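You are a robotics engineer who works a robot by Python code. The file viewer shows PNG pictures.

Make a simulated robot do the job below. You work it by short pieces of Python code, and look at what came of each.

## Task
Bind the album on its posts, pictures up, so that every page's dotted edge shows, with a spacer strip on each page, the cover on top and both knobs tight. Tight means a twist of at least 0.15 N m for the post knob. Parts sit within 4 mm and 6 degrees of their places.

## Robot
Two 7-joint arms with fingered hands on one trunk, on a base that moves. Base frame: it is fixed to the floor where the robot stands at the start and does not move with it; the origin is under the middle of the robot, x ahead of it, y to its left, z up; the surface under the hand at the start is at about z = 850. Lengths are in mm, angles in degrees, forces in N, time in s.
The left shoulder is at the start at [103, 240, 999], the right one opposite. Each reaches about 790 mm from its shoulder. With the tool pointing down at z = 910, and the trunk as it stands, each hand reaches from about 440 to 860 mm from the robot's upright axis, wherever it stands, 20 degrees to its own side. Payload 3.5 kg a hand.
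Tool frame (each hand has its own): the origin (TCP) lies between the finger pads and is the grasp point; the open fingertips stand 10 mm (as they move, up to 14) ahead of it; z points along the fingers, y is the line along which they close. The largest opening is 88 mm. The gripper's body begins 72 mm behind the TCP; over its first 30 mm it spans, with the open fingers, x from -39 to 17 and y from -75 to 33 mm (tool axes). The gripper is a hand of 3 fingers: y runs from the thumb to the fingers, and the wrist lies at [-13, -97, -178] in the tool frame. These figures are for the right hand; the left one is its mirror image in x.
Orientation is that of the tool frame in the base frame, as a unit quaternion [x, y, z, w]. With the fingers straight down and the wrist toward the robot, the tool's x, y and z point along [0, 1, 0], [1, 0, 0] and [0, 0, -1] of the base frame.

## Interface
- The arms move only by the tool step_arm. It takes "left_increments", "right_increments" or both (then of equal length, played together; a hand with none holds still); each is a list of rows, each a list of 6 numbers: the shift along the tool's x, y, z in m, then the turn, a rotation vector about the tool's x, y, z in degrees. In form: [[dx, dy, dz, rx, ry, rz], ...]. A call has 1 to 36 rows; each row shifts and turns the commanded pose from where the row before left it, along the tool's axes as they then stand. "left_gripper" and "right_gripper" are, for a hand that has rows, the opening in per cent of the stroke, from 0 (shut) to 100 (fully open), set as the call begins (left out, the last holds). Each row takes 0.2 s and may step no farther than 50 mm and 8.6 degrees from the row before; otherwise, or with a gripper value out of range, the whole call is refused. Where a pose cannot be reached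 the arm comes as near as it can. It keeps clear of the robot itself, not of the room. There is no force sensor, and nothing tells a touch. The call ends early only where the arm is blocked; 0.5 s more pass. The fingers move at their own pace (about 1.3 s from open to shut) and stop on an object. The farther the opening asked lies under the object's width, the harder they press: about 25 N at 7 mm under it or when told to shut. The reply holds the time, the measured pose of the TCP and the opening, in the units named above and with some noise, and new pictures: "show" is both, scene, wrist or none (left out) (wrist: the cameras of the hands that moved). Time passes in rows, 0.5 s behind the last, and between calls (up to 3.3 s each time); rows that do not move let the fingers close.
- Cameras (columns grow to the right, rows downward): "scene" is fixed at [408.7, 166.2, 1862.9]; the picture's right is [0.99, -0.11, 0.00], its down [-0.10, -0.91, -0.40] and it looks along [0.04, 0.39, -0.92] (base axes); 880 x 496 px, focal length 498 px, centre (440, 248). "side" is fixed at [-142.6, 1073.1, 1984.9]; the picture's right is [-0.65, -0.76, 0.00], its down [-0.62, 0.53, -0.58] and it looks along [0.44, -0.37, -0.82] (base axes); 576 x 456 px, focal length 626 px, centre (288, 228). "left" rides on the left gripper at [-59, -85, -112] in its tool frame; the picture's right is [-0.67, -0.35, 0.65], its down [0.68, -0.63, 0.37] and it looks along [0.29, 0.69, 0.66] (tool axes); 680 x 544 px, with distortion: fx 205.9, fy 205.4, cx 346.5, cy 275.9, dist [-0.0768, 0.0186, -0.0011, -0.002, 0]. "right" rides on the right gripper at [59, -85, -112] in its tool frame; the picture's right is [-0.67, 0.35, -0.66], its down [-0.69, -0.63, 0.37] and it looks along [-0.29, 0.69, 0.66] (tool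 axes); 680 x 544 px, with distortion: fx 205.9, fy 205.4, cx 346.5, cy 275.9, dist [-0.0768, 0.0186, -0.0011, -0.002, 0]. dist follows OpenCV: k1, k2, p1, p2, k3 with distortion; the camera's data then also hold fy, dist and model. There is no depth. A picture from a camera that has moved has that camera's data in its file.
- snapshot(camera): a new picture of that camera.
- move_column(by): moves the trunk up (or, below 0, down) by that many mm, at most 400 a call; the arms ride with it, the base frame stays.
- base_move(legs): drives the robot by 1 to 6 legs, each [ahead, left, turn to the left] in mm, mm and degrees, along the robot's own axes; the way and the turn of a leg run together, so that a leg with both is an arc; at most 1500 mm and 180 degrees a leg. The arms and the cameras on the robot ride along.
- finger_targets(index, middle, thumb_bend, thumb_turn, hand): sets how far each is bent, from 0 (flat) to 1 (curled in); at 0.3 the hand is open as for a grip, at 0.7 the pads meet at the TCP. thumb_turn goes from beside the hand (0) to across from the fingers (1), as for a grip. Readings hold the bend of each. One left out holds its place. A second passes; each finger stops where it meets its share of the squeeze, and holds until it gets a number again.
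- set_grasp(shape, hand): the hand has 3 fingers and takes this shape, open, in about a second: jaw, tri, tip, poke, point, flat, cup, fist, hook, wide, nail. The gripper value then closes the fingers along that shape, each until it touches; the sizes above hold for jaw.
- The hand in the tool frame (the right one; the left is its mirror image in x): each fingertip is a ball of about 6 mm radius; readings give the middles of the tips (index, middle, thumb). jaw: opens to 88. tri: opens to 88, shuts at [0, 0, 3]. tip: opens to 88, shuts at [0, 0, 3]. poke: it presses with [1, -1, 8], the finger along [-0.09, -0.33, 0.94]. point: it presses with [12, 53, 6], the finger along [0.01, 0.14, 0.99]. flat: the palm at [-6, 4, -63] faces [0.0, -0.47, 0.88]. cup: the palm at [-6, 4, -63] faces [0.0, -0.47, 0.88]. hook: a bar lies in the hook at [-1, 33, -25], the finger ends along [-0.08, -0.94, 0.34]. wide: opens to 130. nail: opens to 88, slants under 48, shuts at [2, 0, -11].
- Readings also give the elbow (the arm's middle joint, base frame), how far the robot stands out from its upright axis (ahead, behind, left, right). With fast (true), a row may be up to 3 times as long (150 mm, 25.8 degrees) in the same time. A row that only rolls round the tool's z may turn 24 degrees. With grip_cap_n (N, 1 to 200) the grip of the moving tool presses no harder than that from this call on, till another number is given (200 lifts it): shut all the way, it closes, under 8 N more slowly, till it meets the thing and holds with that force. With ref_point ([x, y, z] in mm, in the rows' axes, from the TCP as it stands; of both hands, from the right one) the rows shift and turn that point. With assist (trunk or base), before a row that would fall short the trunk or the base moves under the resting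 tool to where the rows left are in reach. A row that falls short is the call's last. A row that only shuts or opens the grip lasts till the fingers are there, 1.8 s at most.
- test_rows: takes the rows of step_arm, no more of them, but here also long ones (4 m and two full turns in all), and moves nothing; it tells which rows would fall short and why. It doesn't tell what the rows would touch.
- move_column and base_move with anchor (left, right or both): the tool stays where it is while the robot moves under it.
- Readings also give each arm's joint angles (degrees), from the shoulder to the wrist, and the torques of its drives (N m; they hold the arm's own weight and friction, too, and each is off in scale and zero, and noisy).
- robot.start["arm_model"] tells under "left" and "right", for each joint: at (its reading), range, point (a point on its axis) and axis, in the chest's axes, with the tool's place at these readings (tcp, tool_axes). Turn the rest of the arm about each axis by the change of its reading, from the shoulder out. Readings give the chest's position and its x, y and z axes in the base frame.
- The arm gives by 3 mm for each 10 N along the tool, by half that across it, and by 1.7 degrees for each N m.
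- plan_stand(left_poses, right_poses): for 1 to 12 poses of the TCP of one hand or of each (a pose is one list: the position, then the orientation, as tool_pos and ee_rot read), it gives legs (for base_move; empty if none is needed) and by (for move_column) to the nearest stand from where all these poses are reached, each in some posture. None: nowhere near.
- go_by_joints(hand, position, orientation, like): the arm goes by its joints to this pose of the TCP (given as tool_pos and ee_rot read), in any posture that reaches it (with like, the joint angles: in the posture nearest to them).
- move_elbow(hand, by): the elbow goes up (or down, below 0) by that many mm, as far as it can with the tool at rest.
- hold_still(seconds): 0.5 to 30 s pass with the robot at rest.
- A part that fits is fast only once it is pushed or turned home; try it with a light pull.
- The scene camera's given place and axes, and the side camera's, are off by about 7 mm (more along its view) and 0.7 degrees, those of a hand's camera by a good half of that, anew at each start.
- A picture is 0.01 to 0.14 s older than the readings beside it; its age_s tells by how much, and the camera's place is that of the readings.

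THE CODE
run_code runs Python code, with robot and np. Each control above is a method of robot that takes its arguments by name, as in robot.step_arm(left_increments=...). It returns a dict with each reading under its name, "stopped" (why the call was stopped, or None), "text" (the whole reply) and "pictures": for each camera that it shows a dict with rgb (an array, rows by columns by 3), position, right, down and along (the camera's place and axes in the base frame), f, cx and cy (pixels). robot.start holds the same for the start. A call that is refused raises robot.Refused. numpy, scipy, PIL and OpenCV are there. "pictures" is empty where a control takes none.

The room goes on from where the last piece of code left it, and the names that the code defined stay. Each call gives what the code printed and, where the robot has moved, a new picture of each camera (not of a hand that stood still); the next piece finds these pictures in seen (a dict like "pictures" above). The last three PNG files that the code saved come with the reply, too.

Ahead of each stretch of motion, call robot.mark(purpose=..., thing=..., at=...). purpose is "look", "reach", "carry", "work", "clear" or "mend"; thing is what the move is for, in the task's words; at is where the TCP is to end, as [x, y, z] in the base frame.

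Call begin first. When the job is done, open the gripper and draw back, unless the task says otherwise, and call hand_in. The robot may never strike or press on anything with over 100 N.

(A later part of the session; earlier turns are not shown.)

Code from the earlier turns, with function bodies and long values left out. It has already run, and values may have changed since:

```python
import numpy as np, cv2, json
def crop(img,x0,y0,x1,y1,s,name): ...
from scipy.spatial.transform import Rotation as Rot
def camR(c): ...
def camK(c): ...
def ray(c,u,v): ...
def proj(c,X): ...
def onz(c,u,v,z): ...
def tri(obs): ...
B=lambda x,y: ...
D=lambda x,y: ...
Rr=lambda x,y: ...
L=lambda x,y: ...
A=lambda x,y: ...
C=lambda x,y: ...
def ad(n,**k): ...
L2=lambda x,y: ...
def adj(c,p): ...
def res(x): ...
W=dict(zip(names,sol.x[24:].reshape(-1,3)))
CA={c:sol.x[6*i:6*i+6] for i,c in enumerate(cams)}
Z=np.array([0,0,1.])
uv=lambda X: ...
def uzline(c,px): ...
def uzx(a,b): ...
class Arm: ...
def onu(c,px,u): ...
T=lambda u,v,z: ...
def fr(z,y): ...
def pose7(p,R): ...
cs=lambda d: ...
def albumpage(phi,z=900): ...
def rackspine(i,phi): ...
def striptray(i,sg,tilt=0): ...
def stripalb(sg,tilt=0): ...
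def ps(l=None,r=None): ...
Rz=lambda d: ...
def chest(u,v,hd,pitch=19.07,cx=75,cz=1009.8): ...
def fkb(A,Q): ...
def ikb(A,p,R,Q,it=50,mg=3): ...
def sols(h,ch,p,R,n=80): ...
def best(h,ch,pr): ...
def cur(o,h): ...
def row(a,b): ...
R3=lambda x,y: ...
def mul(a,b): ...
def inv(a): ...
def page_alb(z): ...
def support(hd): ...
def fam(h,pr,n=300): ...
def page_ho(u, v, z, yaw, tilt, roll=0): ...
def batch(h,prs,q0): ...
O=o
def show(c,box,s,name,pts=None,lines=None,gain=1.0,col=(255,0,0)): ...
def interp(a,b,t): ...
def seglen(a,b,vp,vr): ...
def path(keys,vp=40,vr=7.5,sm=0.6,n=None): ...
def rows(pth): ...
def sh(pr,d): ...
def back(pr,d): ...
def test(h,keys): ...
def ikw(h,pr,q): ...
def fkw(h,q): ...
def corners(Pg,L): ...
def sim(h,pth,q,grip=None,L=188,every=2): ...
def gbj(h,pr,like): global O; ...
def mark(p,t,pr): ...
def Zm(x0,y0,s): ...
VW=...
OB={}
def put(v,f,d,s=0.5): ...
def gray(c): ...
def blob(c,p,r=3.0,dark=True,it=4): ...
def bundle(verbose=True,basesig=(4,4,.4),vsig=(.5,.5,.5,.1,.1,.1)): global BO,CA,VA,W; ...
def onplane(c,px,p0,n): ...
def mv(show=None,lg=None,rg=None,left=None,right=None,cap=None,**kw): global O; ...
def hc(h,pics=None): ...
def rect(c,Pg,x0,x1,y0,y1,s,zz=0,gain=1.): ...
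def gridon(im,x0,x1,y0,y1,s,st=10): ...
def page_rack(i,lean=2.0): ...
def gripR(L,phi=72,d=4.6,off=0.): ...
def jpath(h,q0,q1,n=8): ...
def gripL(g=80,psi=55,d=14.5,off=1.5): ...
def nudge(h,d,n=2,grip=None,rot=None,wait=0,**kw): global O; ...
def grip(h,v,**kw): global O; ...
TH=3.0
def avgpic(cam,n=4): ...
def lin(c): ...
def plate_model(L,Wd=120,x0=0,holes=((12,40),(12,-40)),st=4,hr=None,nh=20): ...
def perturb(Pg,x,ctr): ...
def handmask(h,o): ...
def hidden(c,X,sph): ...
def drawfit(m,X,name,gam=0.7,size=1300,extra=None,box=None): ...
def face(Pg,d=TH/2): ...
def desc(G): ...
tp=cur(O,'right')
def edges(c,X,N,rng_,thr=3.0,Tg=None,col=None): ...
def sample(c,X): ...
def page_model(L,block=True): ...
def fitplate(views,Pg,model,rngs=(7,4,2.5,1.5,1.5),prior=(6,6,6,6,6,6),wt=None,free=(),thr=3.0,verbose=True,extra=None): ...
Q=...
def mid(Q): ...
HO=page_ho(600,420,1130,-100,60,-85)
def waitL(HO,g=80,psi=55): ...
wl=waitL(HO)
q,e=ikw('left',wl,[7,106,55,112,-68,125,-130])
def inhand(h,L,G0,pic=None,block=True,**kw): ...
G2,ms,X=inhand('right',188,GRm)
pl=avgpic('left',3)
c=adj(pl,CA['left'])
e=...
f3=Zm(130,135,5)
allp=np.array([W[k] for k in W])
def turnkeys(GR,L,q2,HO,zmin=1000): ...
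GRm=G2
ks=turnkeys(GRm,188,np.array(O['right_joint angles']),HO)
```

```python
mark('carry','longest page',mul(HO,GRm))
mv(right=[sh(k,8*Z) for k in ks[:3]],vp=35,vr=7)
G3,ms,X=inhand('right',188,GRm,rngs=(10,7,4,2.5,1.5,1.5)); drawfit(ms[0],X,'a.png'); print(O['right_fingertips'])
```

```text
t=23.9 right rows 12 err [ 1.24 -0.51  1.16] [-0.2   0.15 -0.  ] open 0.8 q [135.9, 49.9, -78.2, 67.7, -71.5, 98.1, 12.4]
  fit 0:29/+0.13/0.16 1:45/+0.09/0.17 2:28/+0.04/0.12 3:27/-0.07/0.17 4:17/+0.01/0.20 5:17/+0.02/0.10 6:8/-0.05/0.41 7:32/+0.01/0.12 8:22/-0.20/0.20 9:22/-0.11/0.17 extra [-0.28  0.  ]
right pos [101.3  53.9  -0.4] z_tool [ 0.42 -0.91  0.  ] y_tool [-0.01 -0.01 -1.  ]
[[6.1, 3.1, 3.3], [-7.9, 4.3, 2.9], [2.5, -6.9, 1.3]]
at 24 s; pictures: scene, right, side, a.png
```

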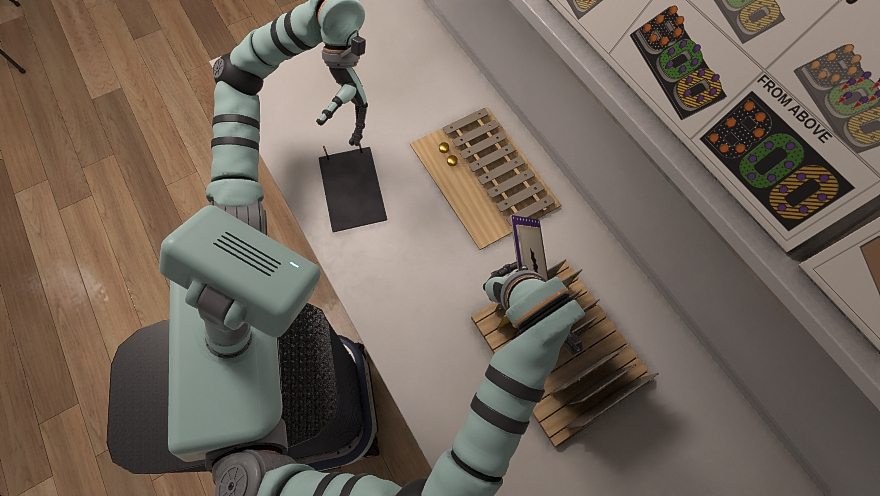

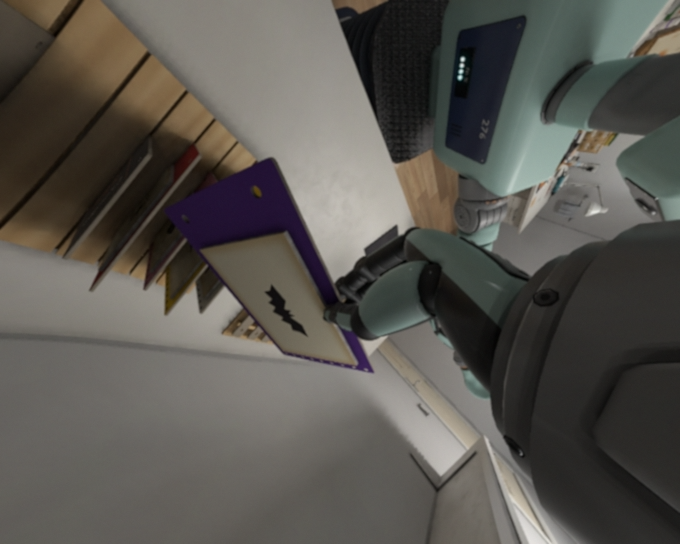

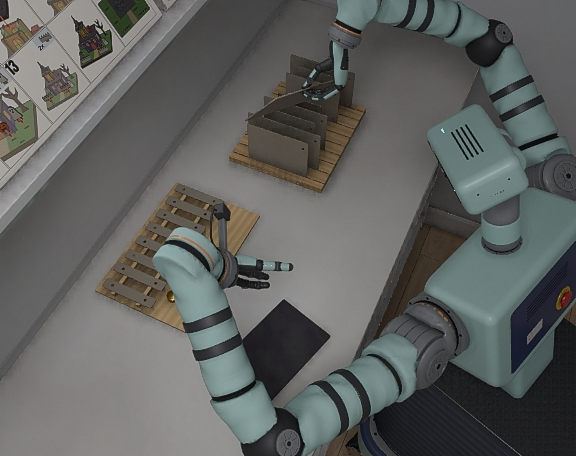

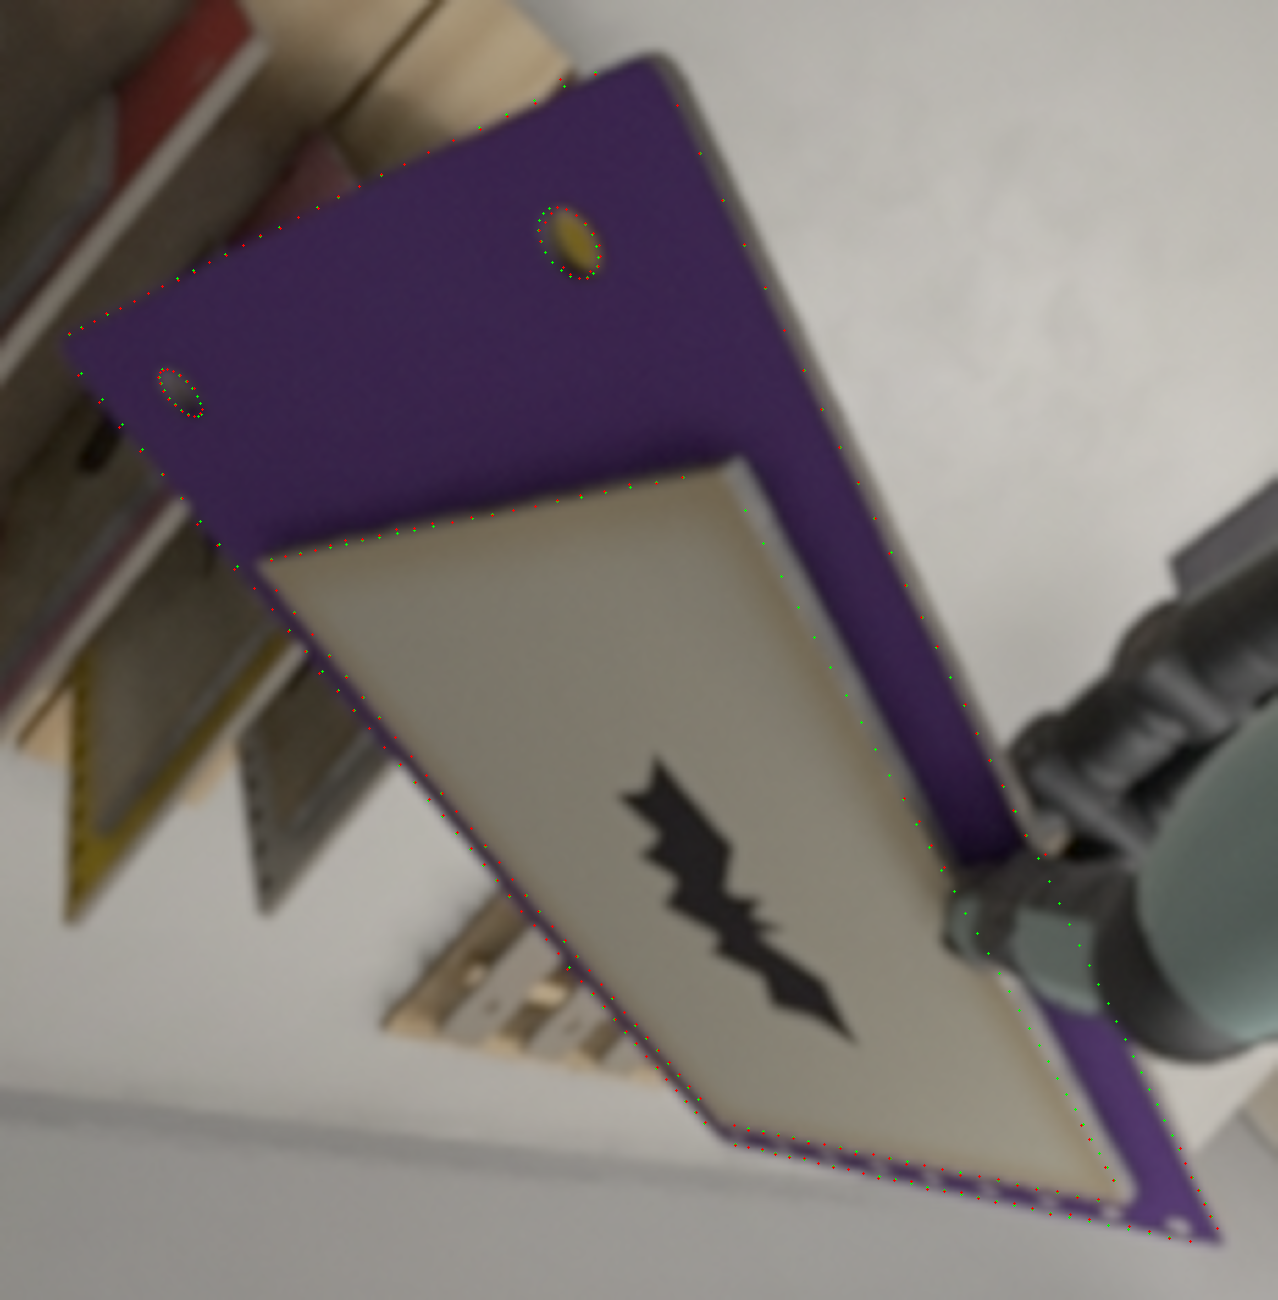

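```python
mv(right=ks[3:],left=[cur(O,'left')],lg=28,vp=35,vr=7)
G4,ms,X=inhand('right',188,G3,rngs=(10,7,4,2.5,1.5,1.5)); drawfit(ms[0],X,'a.png'); print(O['right_fingertips'],O['left_fingertips'])
```

```text
t=28.3 left rows 20 err [-0.05  0.13  0.  ] [0. 0. 0.] open 22.5 q [5.7, 102.6, 52.3, 96.5, -97.6, 153.8, -162.6]
t=28.3 right rows 20 err [-0.24  0.79  1.08] [ 0.19  0.23 -0.06] open 0.0 q [125.6, 41.7, -60.1, 108.3, -79.3, 68.9, -60.6]
  fit 0:30/-0.02/0.13 1:34/+0.03/0.06 2:28/+0.10/0.10 3:21/-0.24/0.24 4:19/-0.06/0.10 5:17/+0.19/0.33 6:20/-0.03/0.13 7:32/+0.08/0.13 8:22/-0.40/0.40 9:22/+0.06/0.24 extra [0.04 0.13]
right pos [100.5  54.2   0.9] z_tool [ 0.42 -0.9   0.05] y_tool [-0.05 -0.08 -1.  ]
[[7.1, 3.8, 2.4], [-8.5, 2.7, 3.4], [0.8, -5.1, 2.5]] [[-4.8, 17.7, 4.1], [9.0, 18.1, 4.3], [0.5, -17.8, 1.8]]
at 28 s; pictures: scene, right, left, side, a.png
```

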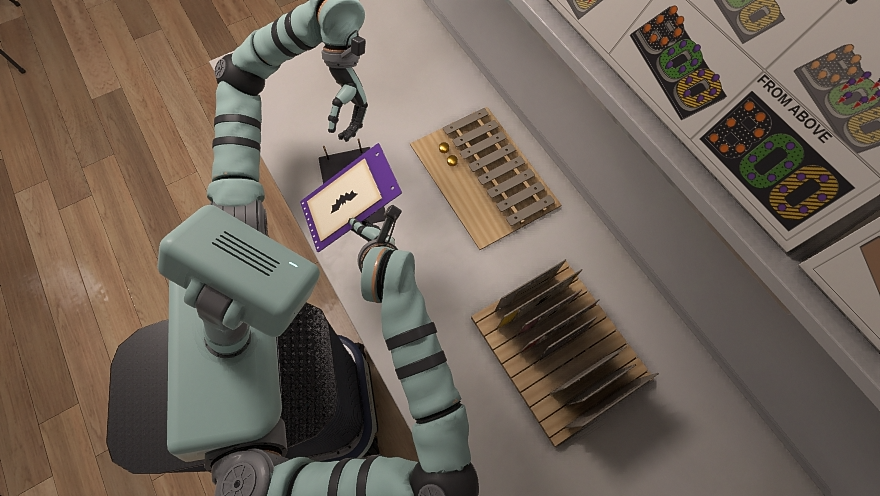

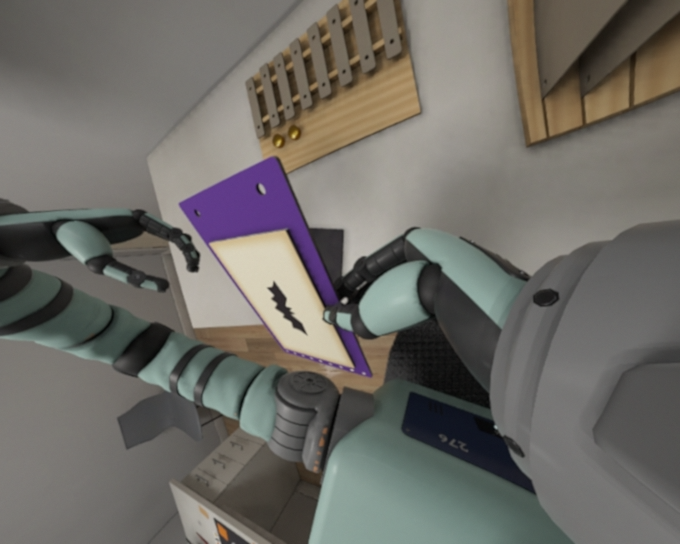

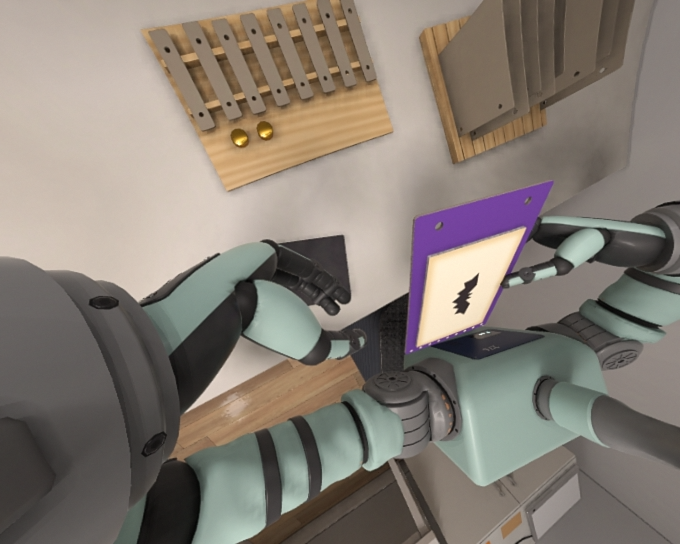

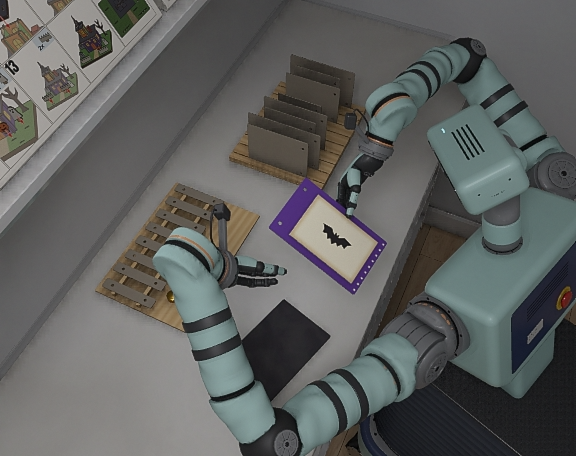

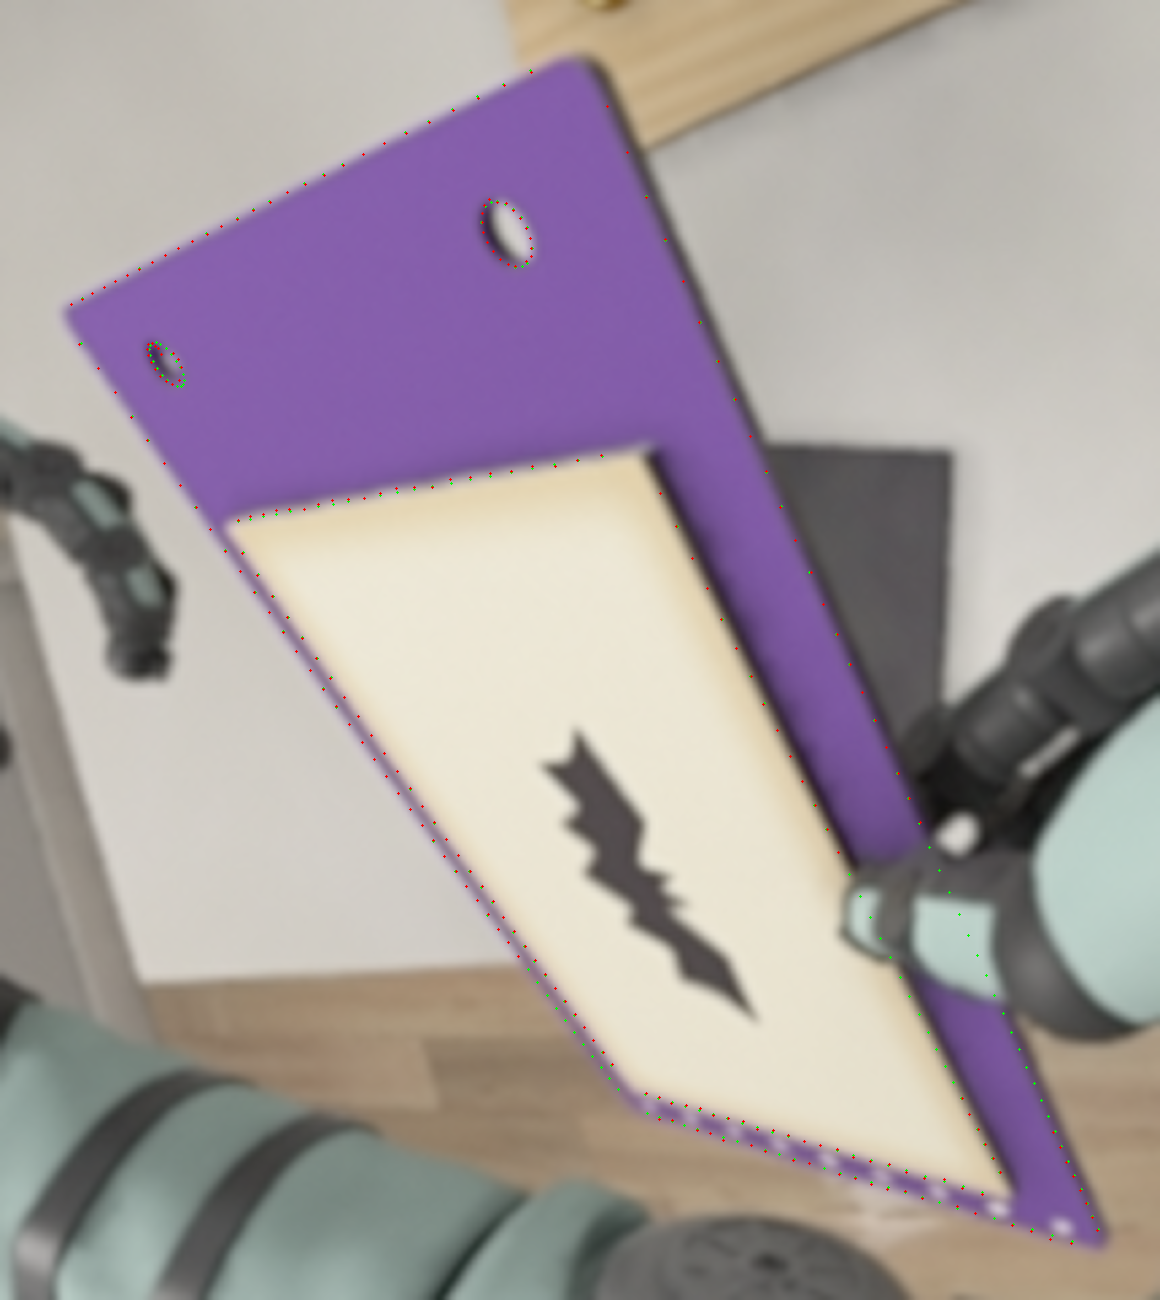

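```python
cR=adj(avgpic('right',3),CA['right']); cL=adj(avgpic('left',3),CA['left'])
Q0=face(mul(cur(O,'right'),inv(G4))); hm=handmask('right',O)+handmask('left',O)
def cmp(a,b): d=mul(inv(a),b); return d[0].round(2),np.degrees(Rot.from_matrix(d[1]).as_rotvec()).round(2)
QL,msL,XL=fitplate([(cL,hm)],Q0,page_model(188),rngs=(10,7,4,2.5,1.5,1.5)); print('left vs right',cmp(Q0,QL)); drawfit(msL[0],XL,'a.png')
QB,ms,X=fitplate([(cL,hm),(cR,hm)],QL,page_model(188),rngs=(4,2.5,1.5,1.5),free=([3],[0,1],[2],[6,7],[8],[9],'h')); print('both',cmp(Q0,QB))
for cn in ('scene','side'):
    cc=adj(avgpic(cn,3),CA[cn]); Qs,_,_=fitplate([(cc,hm)],QB,page_model(188),rngs=(2.5,1.5,1.5),wt={4:0,5:0},prior=(3,3,3,2,2,2)); print(cn,cmp(QB,Qs))
```

```text
fit 0:38/-0.15/0.18 1:45/-0.70/0.78 2:28/+0.17/0.18 3:15/-0.36/0.36 4:20/-0.05/0.39 5:20/-0.01/0.18 6:28/+0.14/0.14 7:32/+0.07/0.11 8:16/-0.25/0.25 9:22/+0.13/0.19 extra [-0.21  0.29]
left vs right (array([ 0.81, -0.2 ,  1.36]), array([-0.28,  0.13, -0.39]))
  fit 0:39/-0.07/0.08 1:45/-0.91/0.91 2:16/+0.61/0.61 3:13/-0.96/0.96 4:20/-0.04/0.20 5:20/-0.02/0.30 6:28/+0.04/0.06 7:32/+0.04/0.14 8:22/-0.22/0.24 9:22/-0.54/0.54 extra [ 0.02  0.27  0.31 -0.03  0.77 -0.15  1.42  0.38 -0.1 ]
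  fit 0:31/+0.02/0.15 1:33/+0.10/0.10 2:28/-0.06/0.12 3:21/+0.17/0.19 4:16/-0.09/0.75 5:14/+0.36/0.57 6:20/-0.06/0.08 7:32/-0.06/0.07 8:22/+0.12/0.16 9:22/+0.34/0.34 extra [ 0.02  0.27  0.31 -0.03  0.77 -0.15  1.42  0.38 -0.1 ]
both (array([0.92, 0.57, 0.57]), array([ 0.01,  0.24, -0.19]))
  fit 0:38/-0.58/0.58 1:45/-0.09/0.11 2:28/+0.09/0.11 3:28/-0.08/0.08 6:29/+0.23/0.23 7:32/+0.09/0.09 8:22/-0.18/0.18 9:22/+0.09/0.09 extra [0.05 0.  ]
scene (array([-5.18,  1.82,  4.02]), array([ 0.44, -0.79,  0.61]))
  fit 0:40/-0.05/0.06 1:45/-0.11/0.11 2:28/+0.10/0.11 3:28/-0.11/0.11 6:29/+0.14/0.14 7:32/+0.17/0.17 8:22/-0.14/0.14 9:22/+0.10/0.10 extra [-0.03  0.  ]
side (array([-1.49, -4.1 ,  4.35]), array([-0.57, -0.39,  0.  ]))
at 28 s; pictures: a.png
```

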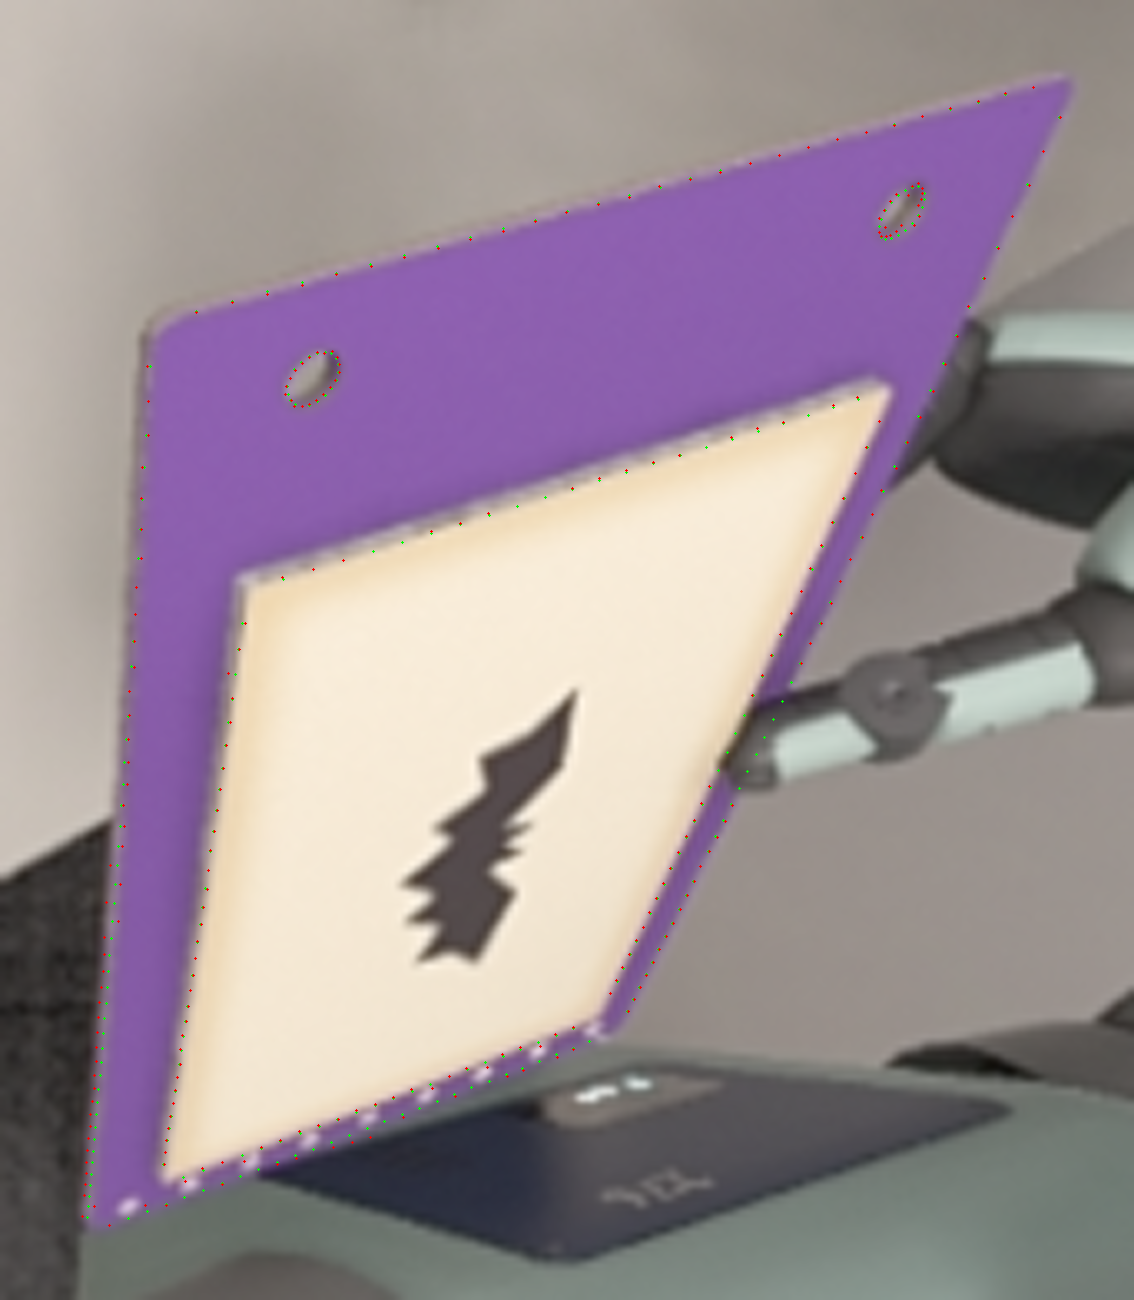

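```python
Pm=mid(QL); GL=gripL(80,55,16,1.55); gl=mul(Pm,GL)
pre=(gl[0]-32*Pm[1][:,1]-12*Pm[1][:,0],gl[1])
test('left',[pre,gl])
mark('reach','longest page',gl)
mv(left=[pre,(gl,12,5)],vp=25)
cL=adj(avgpic('left',3),CA['left']); hm=handmask('right',O)+handmask('left',O)
QL,msL,XL=fitplate([(cL,hm)],QL,page_model(188),rngs=(7,4,2.5,1.5,1.5)); drawfit(msL[0],XL,'a.png')
print(desc(mul(inv(mid(QL)),cur(O,'left'))),'\n',desc(GL)); print(O['left_fingertips'])
```

```text
every row is in reach
t=30.1 left rows 7 err [-0.81  0.83 -0.99] [-0.14 -0.3   0.03] open 22.5 q [8.7, 106.8, 43.0, 108.5, -67.0, 122.3, -138.8]
  fit 0:37/-0.21/0.28 1:12/-0.27/0.27 2:28/+0.08/0.11 3:17/-0.25/0.25 4:20/+0.13/0.14 5:20/-0.27/0.39 6:29/+0.30/0.30 7:17/+0.23/0.23 8:17/-0.18/0.18 9:22/+0.11/0.16 extra [-0.5   0.42]
pos [ 77.  -44.9   3.5] z_tool [ 0.84  0.55 -0.05] y_tool [-0.04 -0.02 -1.  ] 
 pos [ 80.  -44.    1.6] z_tool [0.82 0.57 0.  ] y_tool [-0. -0. -1.]
[[-4.8, 17.7, 4.1], [9.0, 18.1, 4.3], [0.5, -17.8, 1.8]]
at 30 s; pictures: scene, left, side, a.png
```

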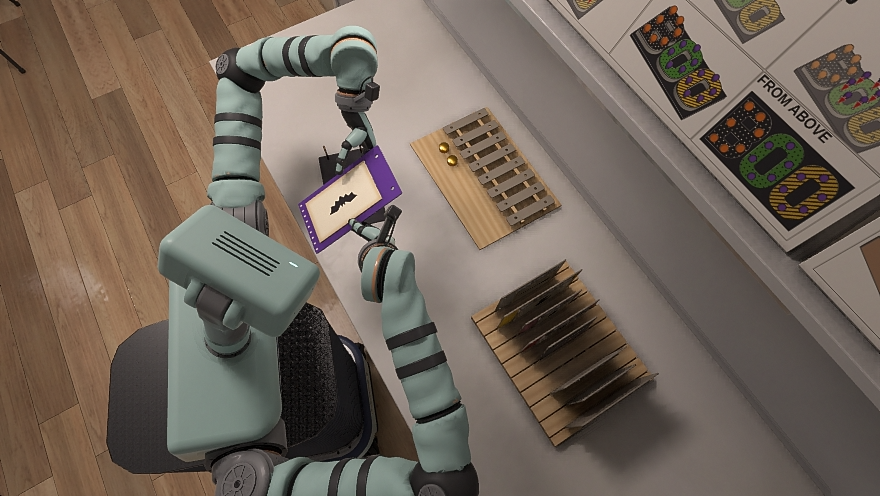

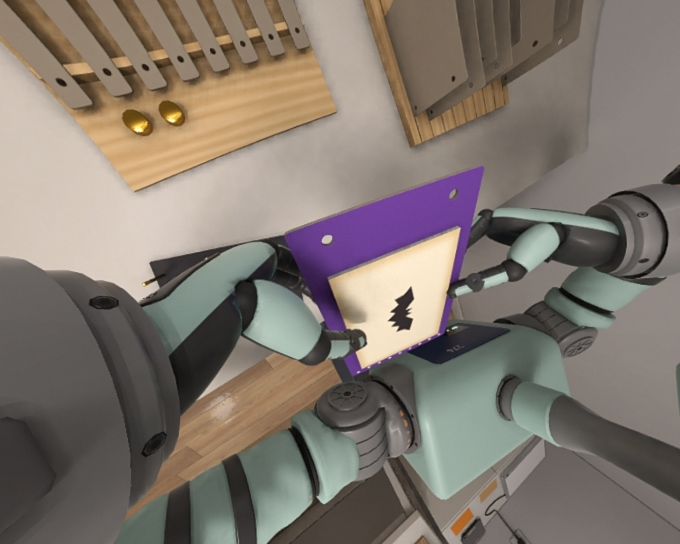

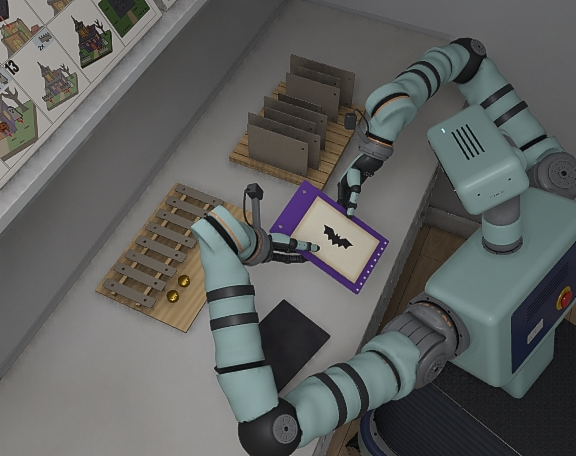

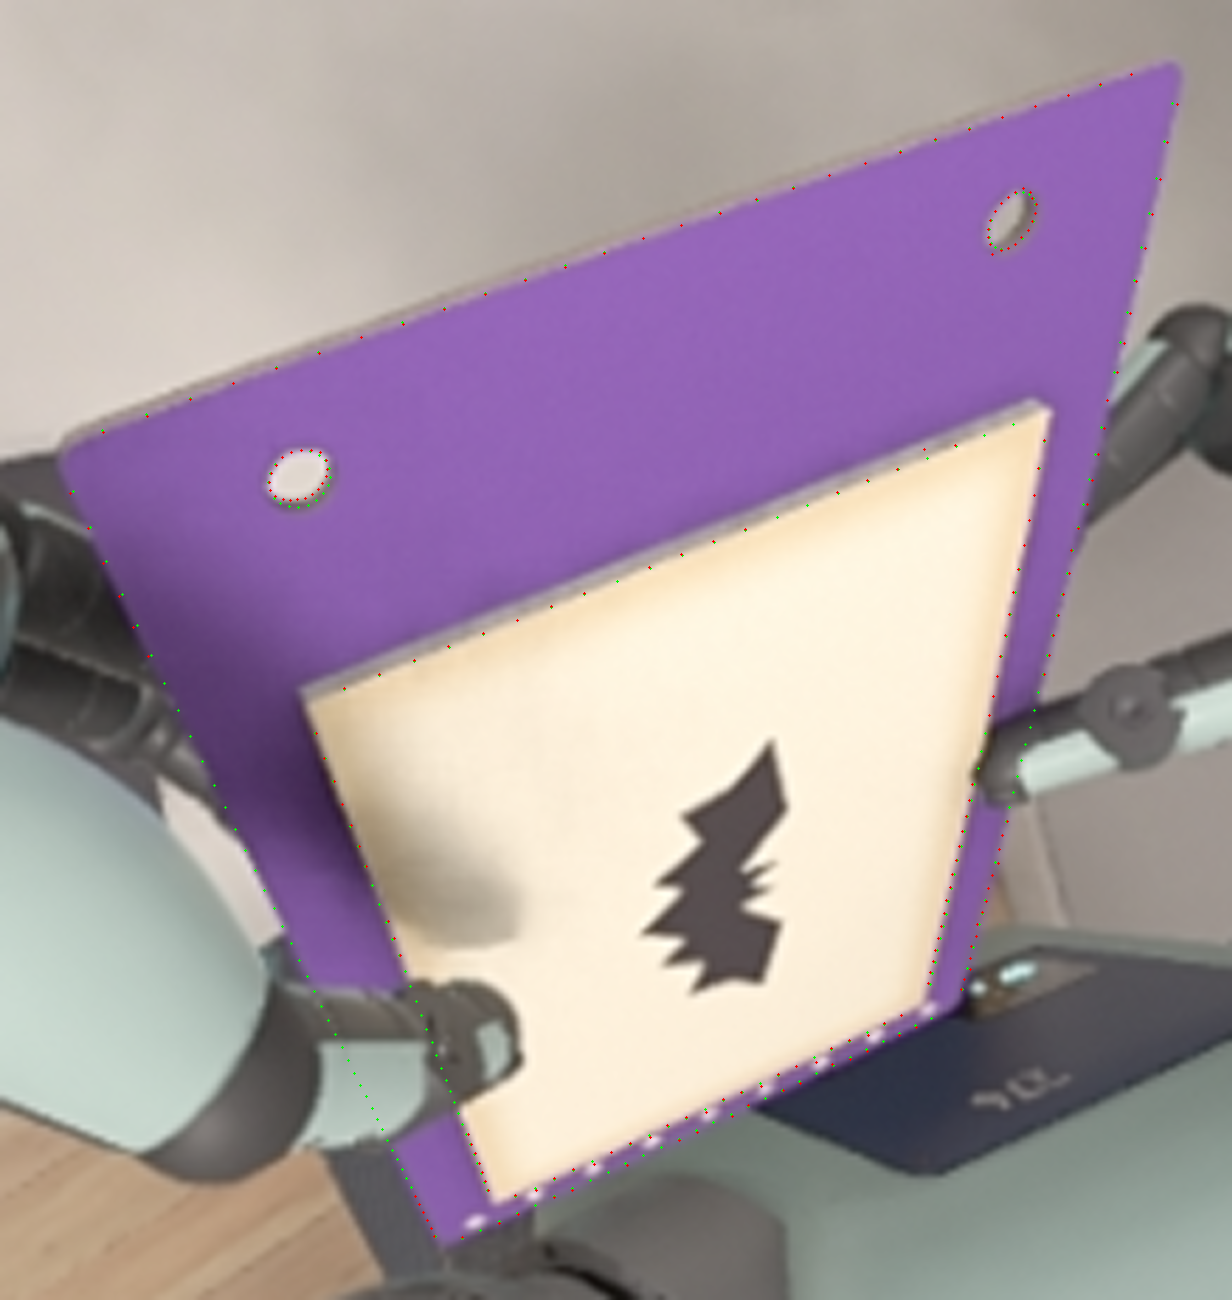

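```python
n_=QL[1][:,2];t_=QL[1][:,1]
nudge('left',-1.8*n_+1.2*t_,n=2,grip=0,wait=3)
print(O['left_bend'])
GLm,ms,X=inhand('left',188,gripL(77,56,16,1.55)); drawfit(ms[0],X,'a.png')
```

```text
t=31.5 None moved [ 1.47 -1.35 -1.5 ] at [ 540.07  470.1  1080.3 ] open 2.6 [[-5.6, 4.1, 3.0], [7.9, 3.5, 3.1], [-1.4, -7.4, 1.8]]
[0.7, 0.71, 0.67, 1.0]
  fit 0:40/-0.19/0.26 1:20/-0.12/0.12 2:28/+0.09/0.12 3:18/-0.27/0.27 4:20/+0.06/0.19 5:20/-0.28/0.40 6:32/+0.22/0.22 7:20/+0.16/0.16 8:16/-0.15/0.15 9:22/+0.07/0.16 extra [-0.54  0.46]
left pos [ 77.5 -44.4  -0.8] z_tool [ 0.83  0.55 -0.03] y_tool [-0.04 -0.   -1.  ]
at 31 s; pictures: scene, left, side, a.png
```

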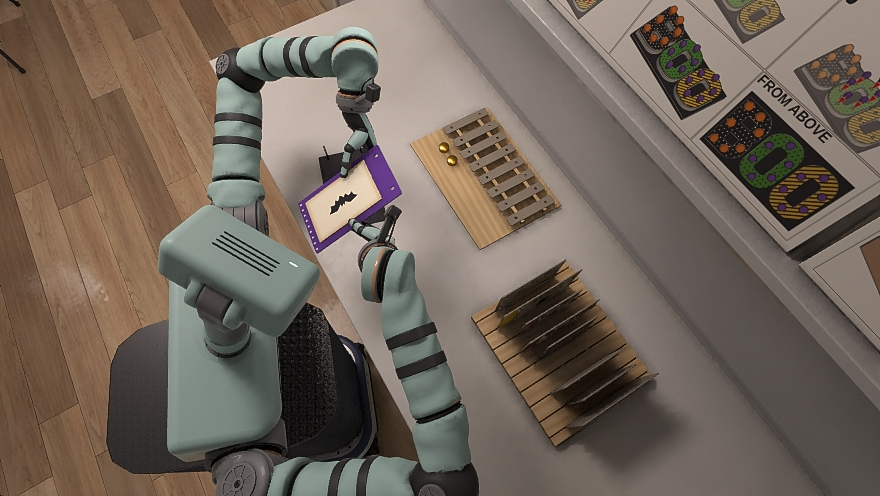

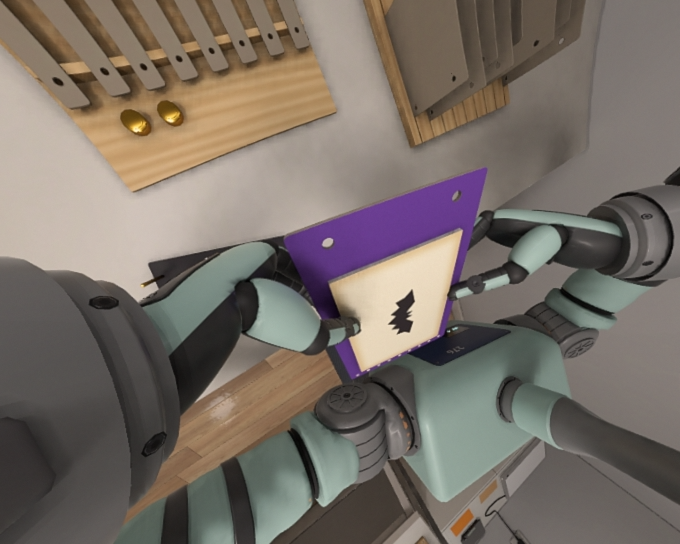

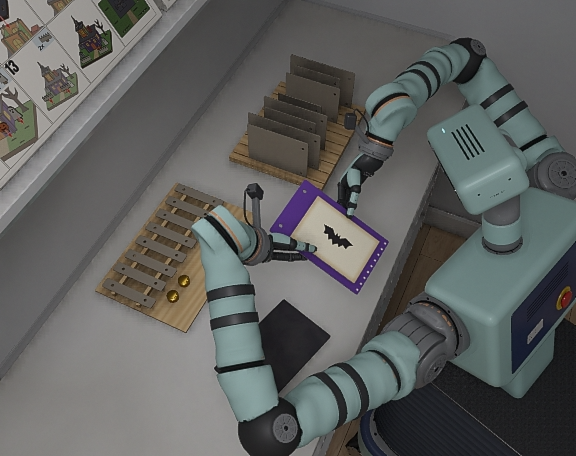

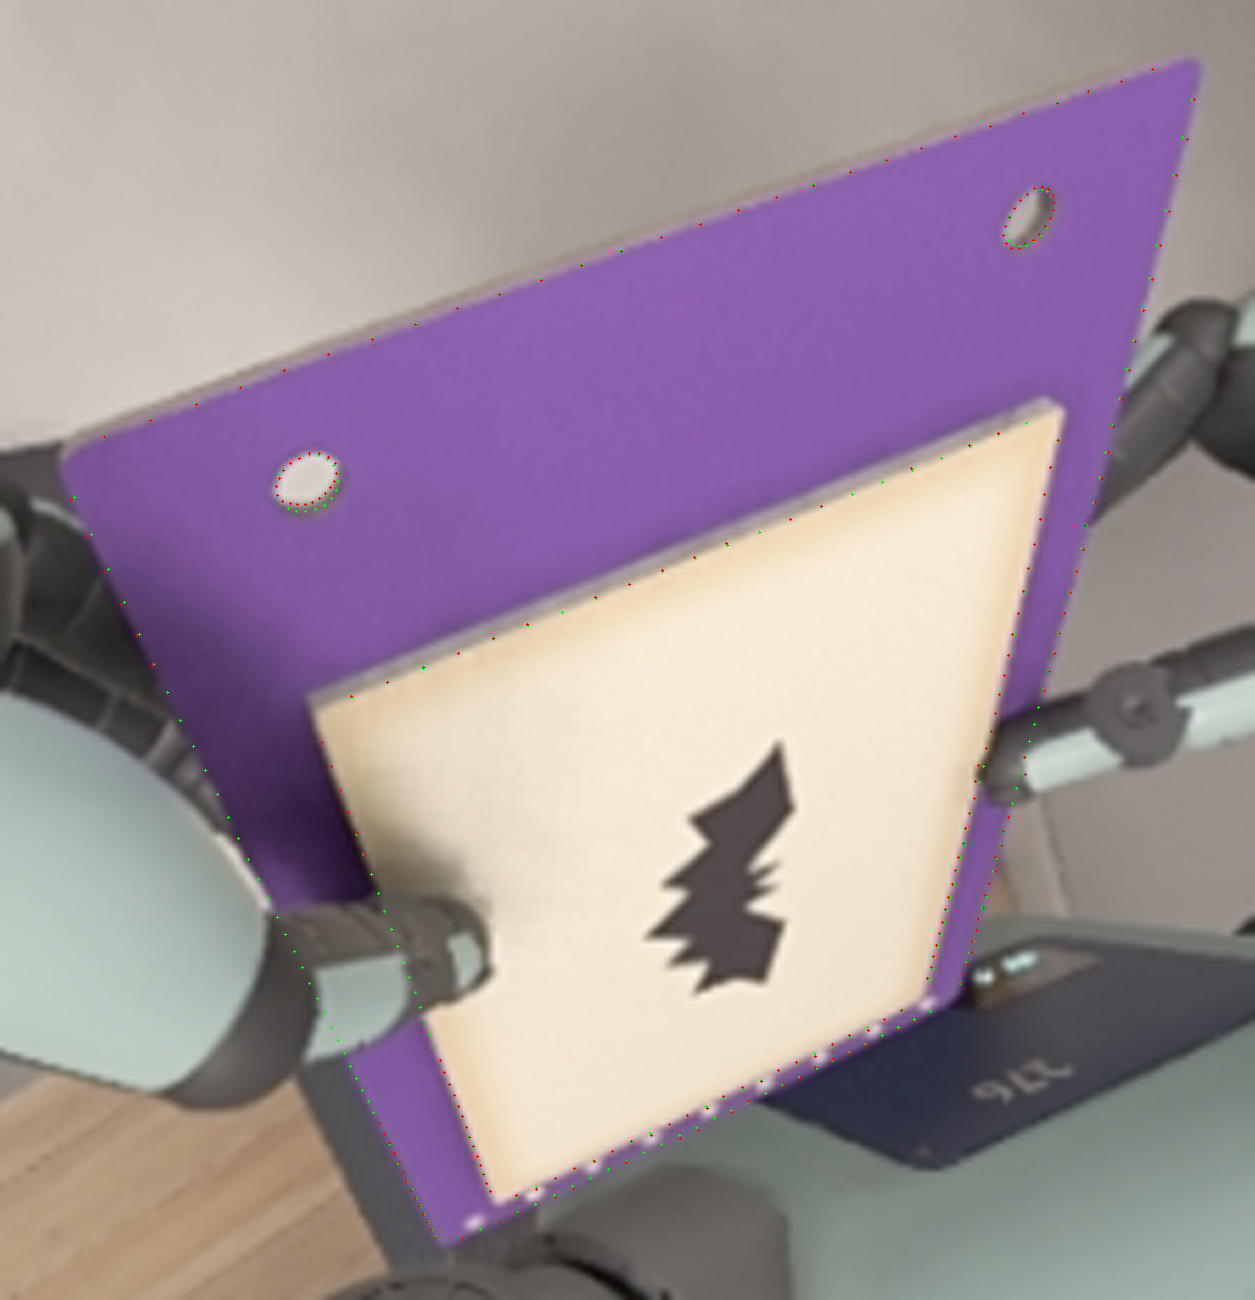

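```python
mark('clear','longest page',sh(cur(O,'right'),45*t_))
grip('right',24)
mv(right=[sh(cur(O,'right'),45*t_)],vp=20)
GLm,ms,X=inhand('left',188,GLm); print(O['left_fingertips'],O['left_opening'])
cR=adj(avgpic('right',2),CA['right']); tp=cur(O,'left')
grid=[tp[0]+np.array([[0,y,z] for z in np.linspace(-100,10,10)])@tp[1].T for y in (-40,-20,0,20,30,40)]+[tp[0]+np.array([[0,y,z] for y in np.linspace(-40,40,9)])@tp[1].T for z in (-100,-80,-60,-40,-20,0)]
show(cR,(60,160,340,380),5,'a.png',lines=grid,gain=1.3)
```

```text
t=32.9 None [ 507.69  374.86 1084.  ] open 22.0 [[4.7, 16.0, 3.2], [-8.8, 16.3, 3.1], [-0.3, -16.8, 1.7]] [0.61, 0.61, 0.6, 1.0]
t=34.1 right rows 4 err [ 0.96 -0.05 -2.72] [0. 0. 0.] open 22.1 q [122.6, 49.2, -57.3, 111.9, -76.6, 72.2, -65.3]
  fit 0:45/-0.21/0.26 1:23/-0.10/0.10 2:28/+0.13/0.15 3:18/-0.19/0.19 4:20/+0.19/0.24 5:20/-0.17/0.39 6:32/+0.27/0.27 7:20/+0.16/0.16 8:22/-0.13/0.13 9:22/+0.07/0.19 extra [-0.53  0.51]
left pos [ 77.4 -44.4  -0.6] z_tool [ 0.82  0.57 -0.07] y_tool [-0.08 -0.01 -1.  ]
[[-4.8, 4.0, 4.6], [7.9, 3.5, 3.1], [-1.4, -7.4, 1.8]] 0.5
at 34 s; pictures: scene, right, side, a.png
```

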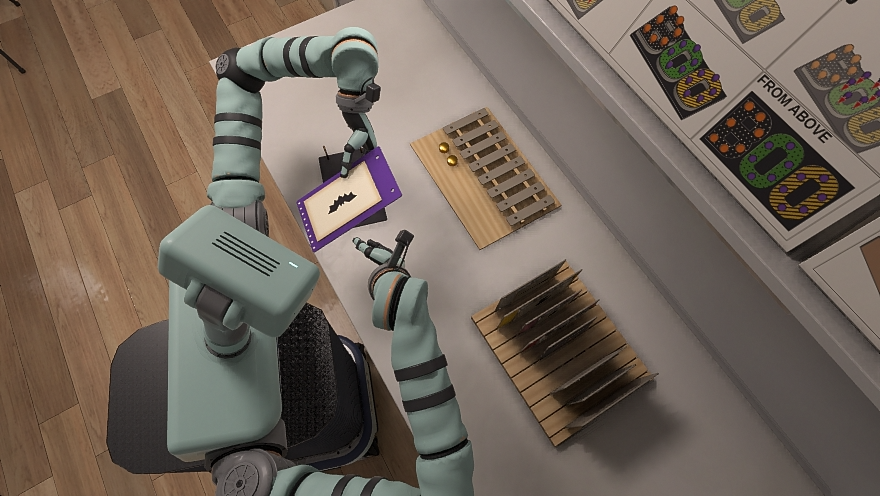

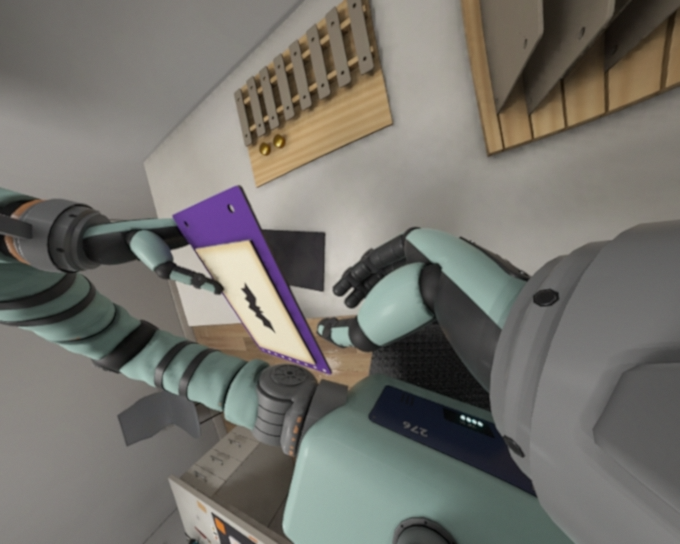

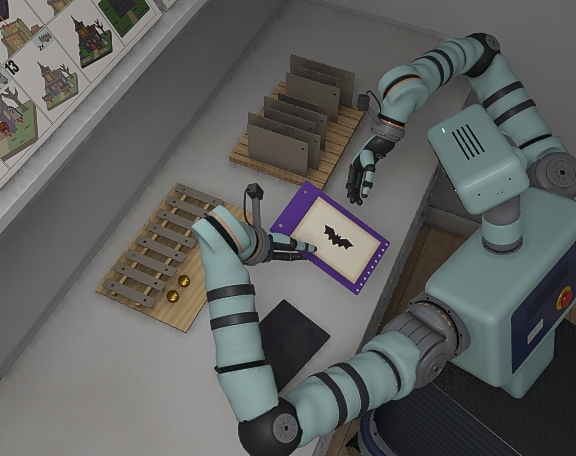

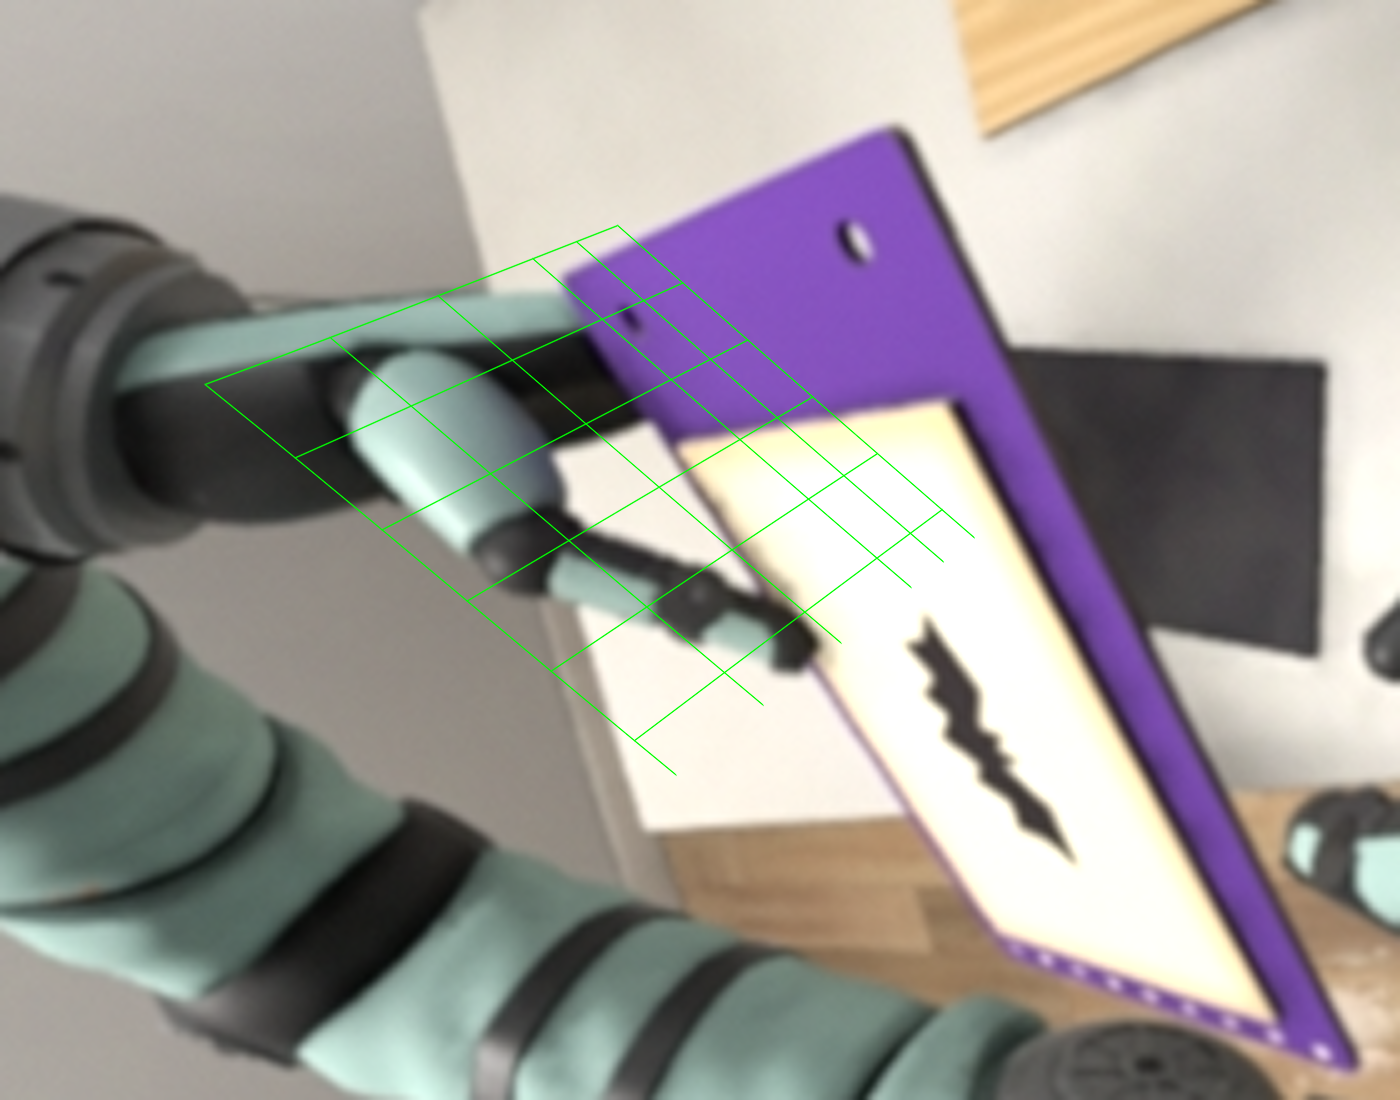

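```python
cL=adj(avgpic('left',2),CA['left']); tp=cur(O,'right')
print('cam in right tool',mul(inv(tp),(cL['position'],np.eye(3)))[0])
def tgrid(tp,x): return [tp[0]+np.array([[x,y,z] for z in np.linspace(-100,10,10)])@tp[1].T for y in (-40,-20,0,20,30,40)]+[tp[0]+np.array([[x,y,z] for y in np.linspace(-40,40,9)])@tp[1].T for z in (-100,-80,-60,-40,-20,0)]
p=proj(cL,tp[0]-40*tp[1][:,2])[0]
show(cL,(p[0]-70,p[1]-70,p[0]+70,p[1]+60),9,'a.png',lines=tgrid(tp,8),gain=1.5)
cS=adj(avgpic('side',2),CA['side']); tp=cur(O,'left'); p=proj(cS,tp[0]-40*tp[1][:,2])[0];print('side in left tool',mul(inv(tp),(cS['position'],np.eye(3)))[0])
show(cS,(p[0]-50,p[1]-40,p[0]+50,p[1]+40),12,'b.png',lines=tgrid(tp,9),gain=1.5)
```

```text
cam in right tool [201.98 -69.47  80.74]
side in left tool [ 249.93 -986.37 -363.79]
at 34 s; pictures: a.png, b.png
```

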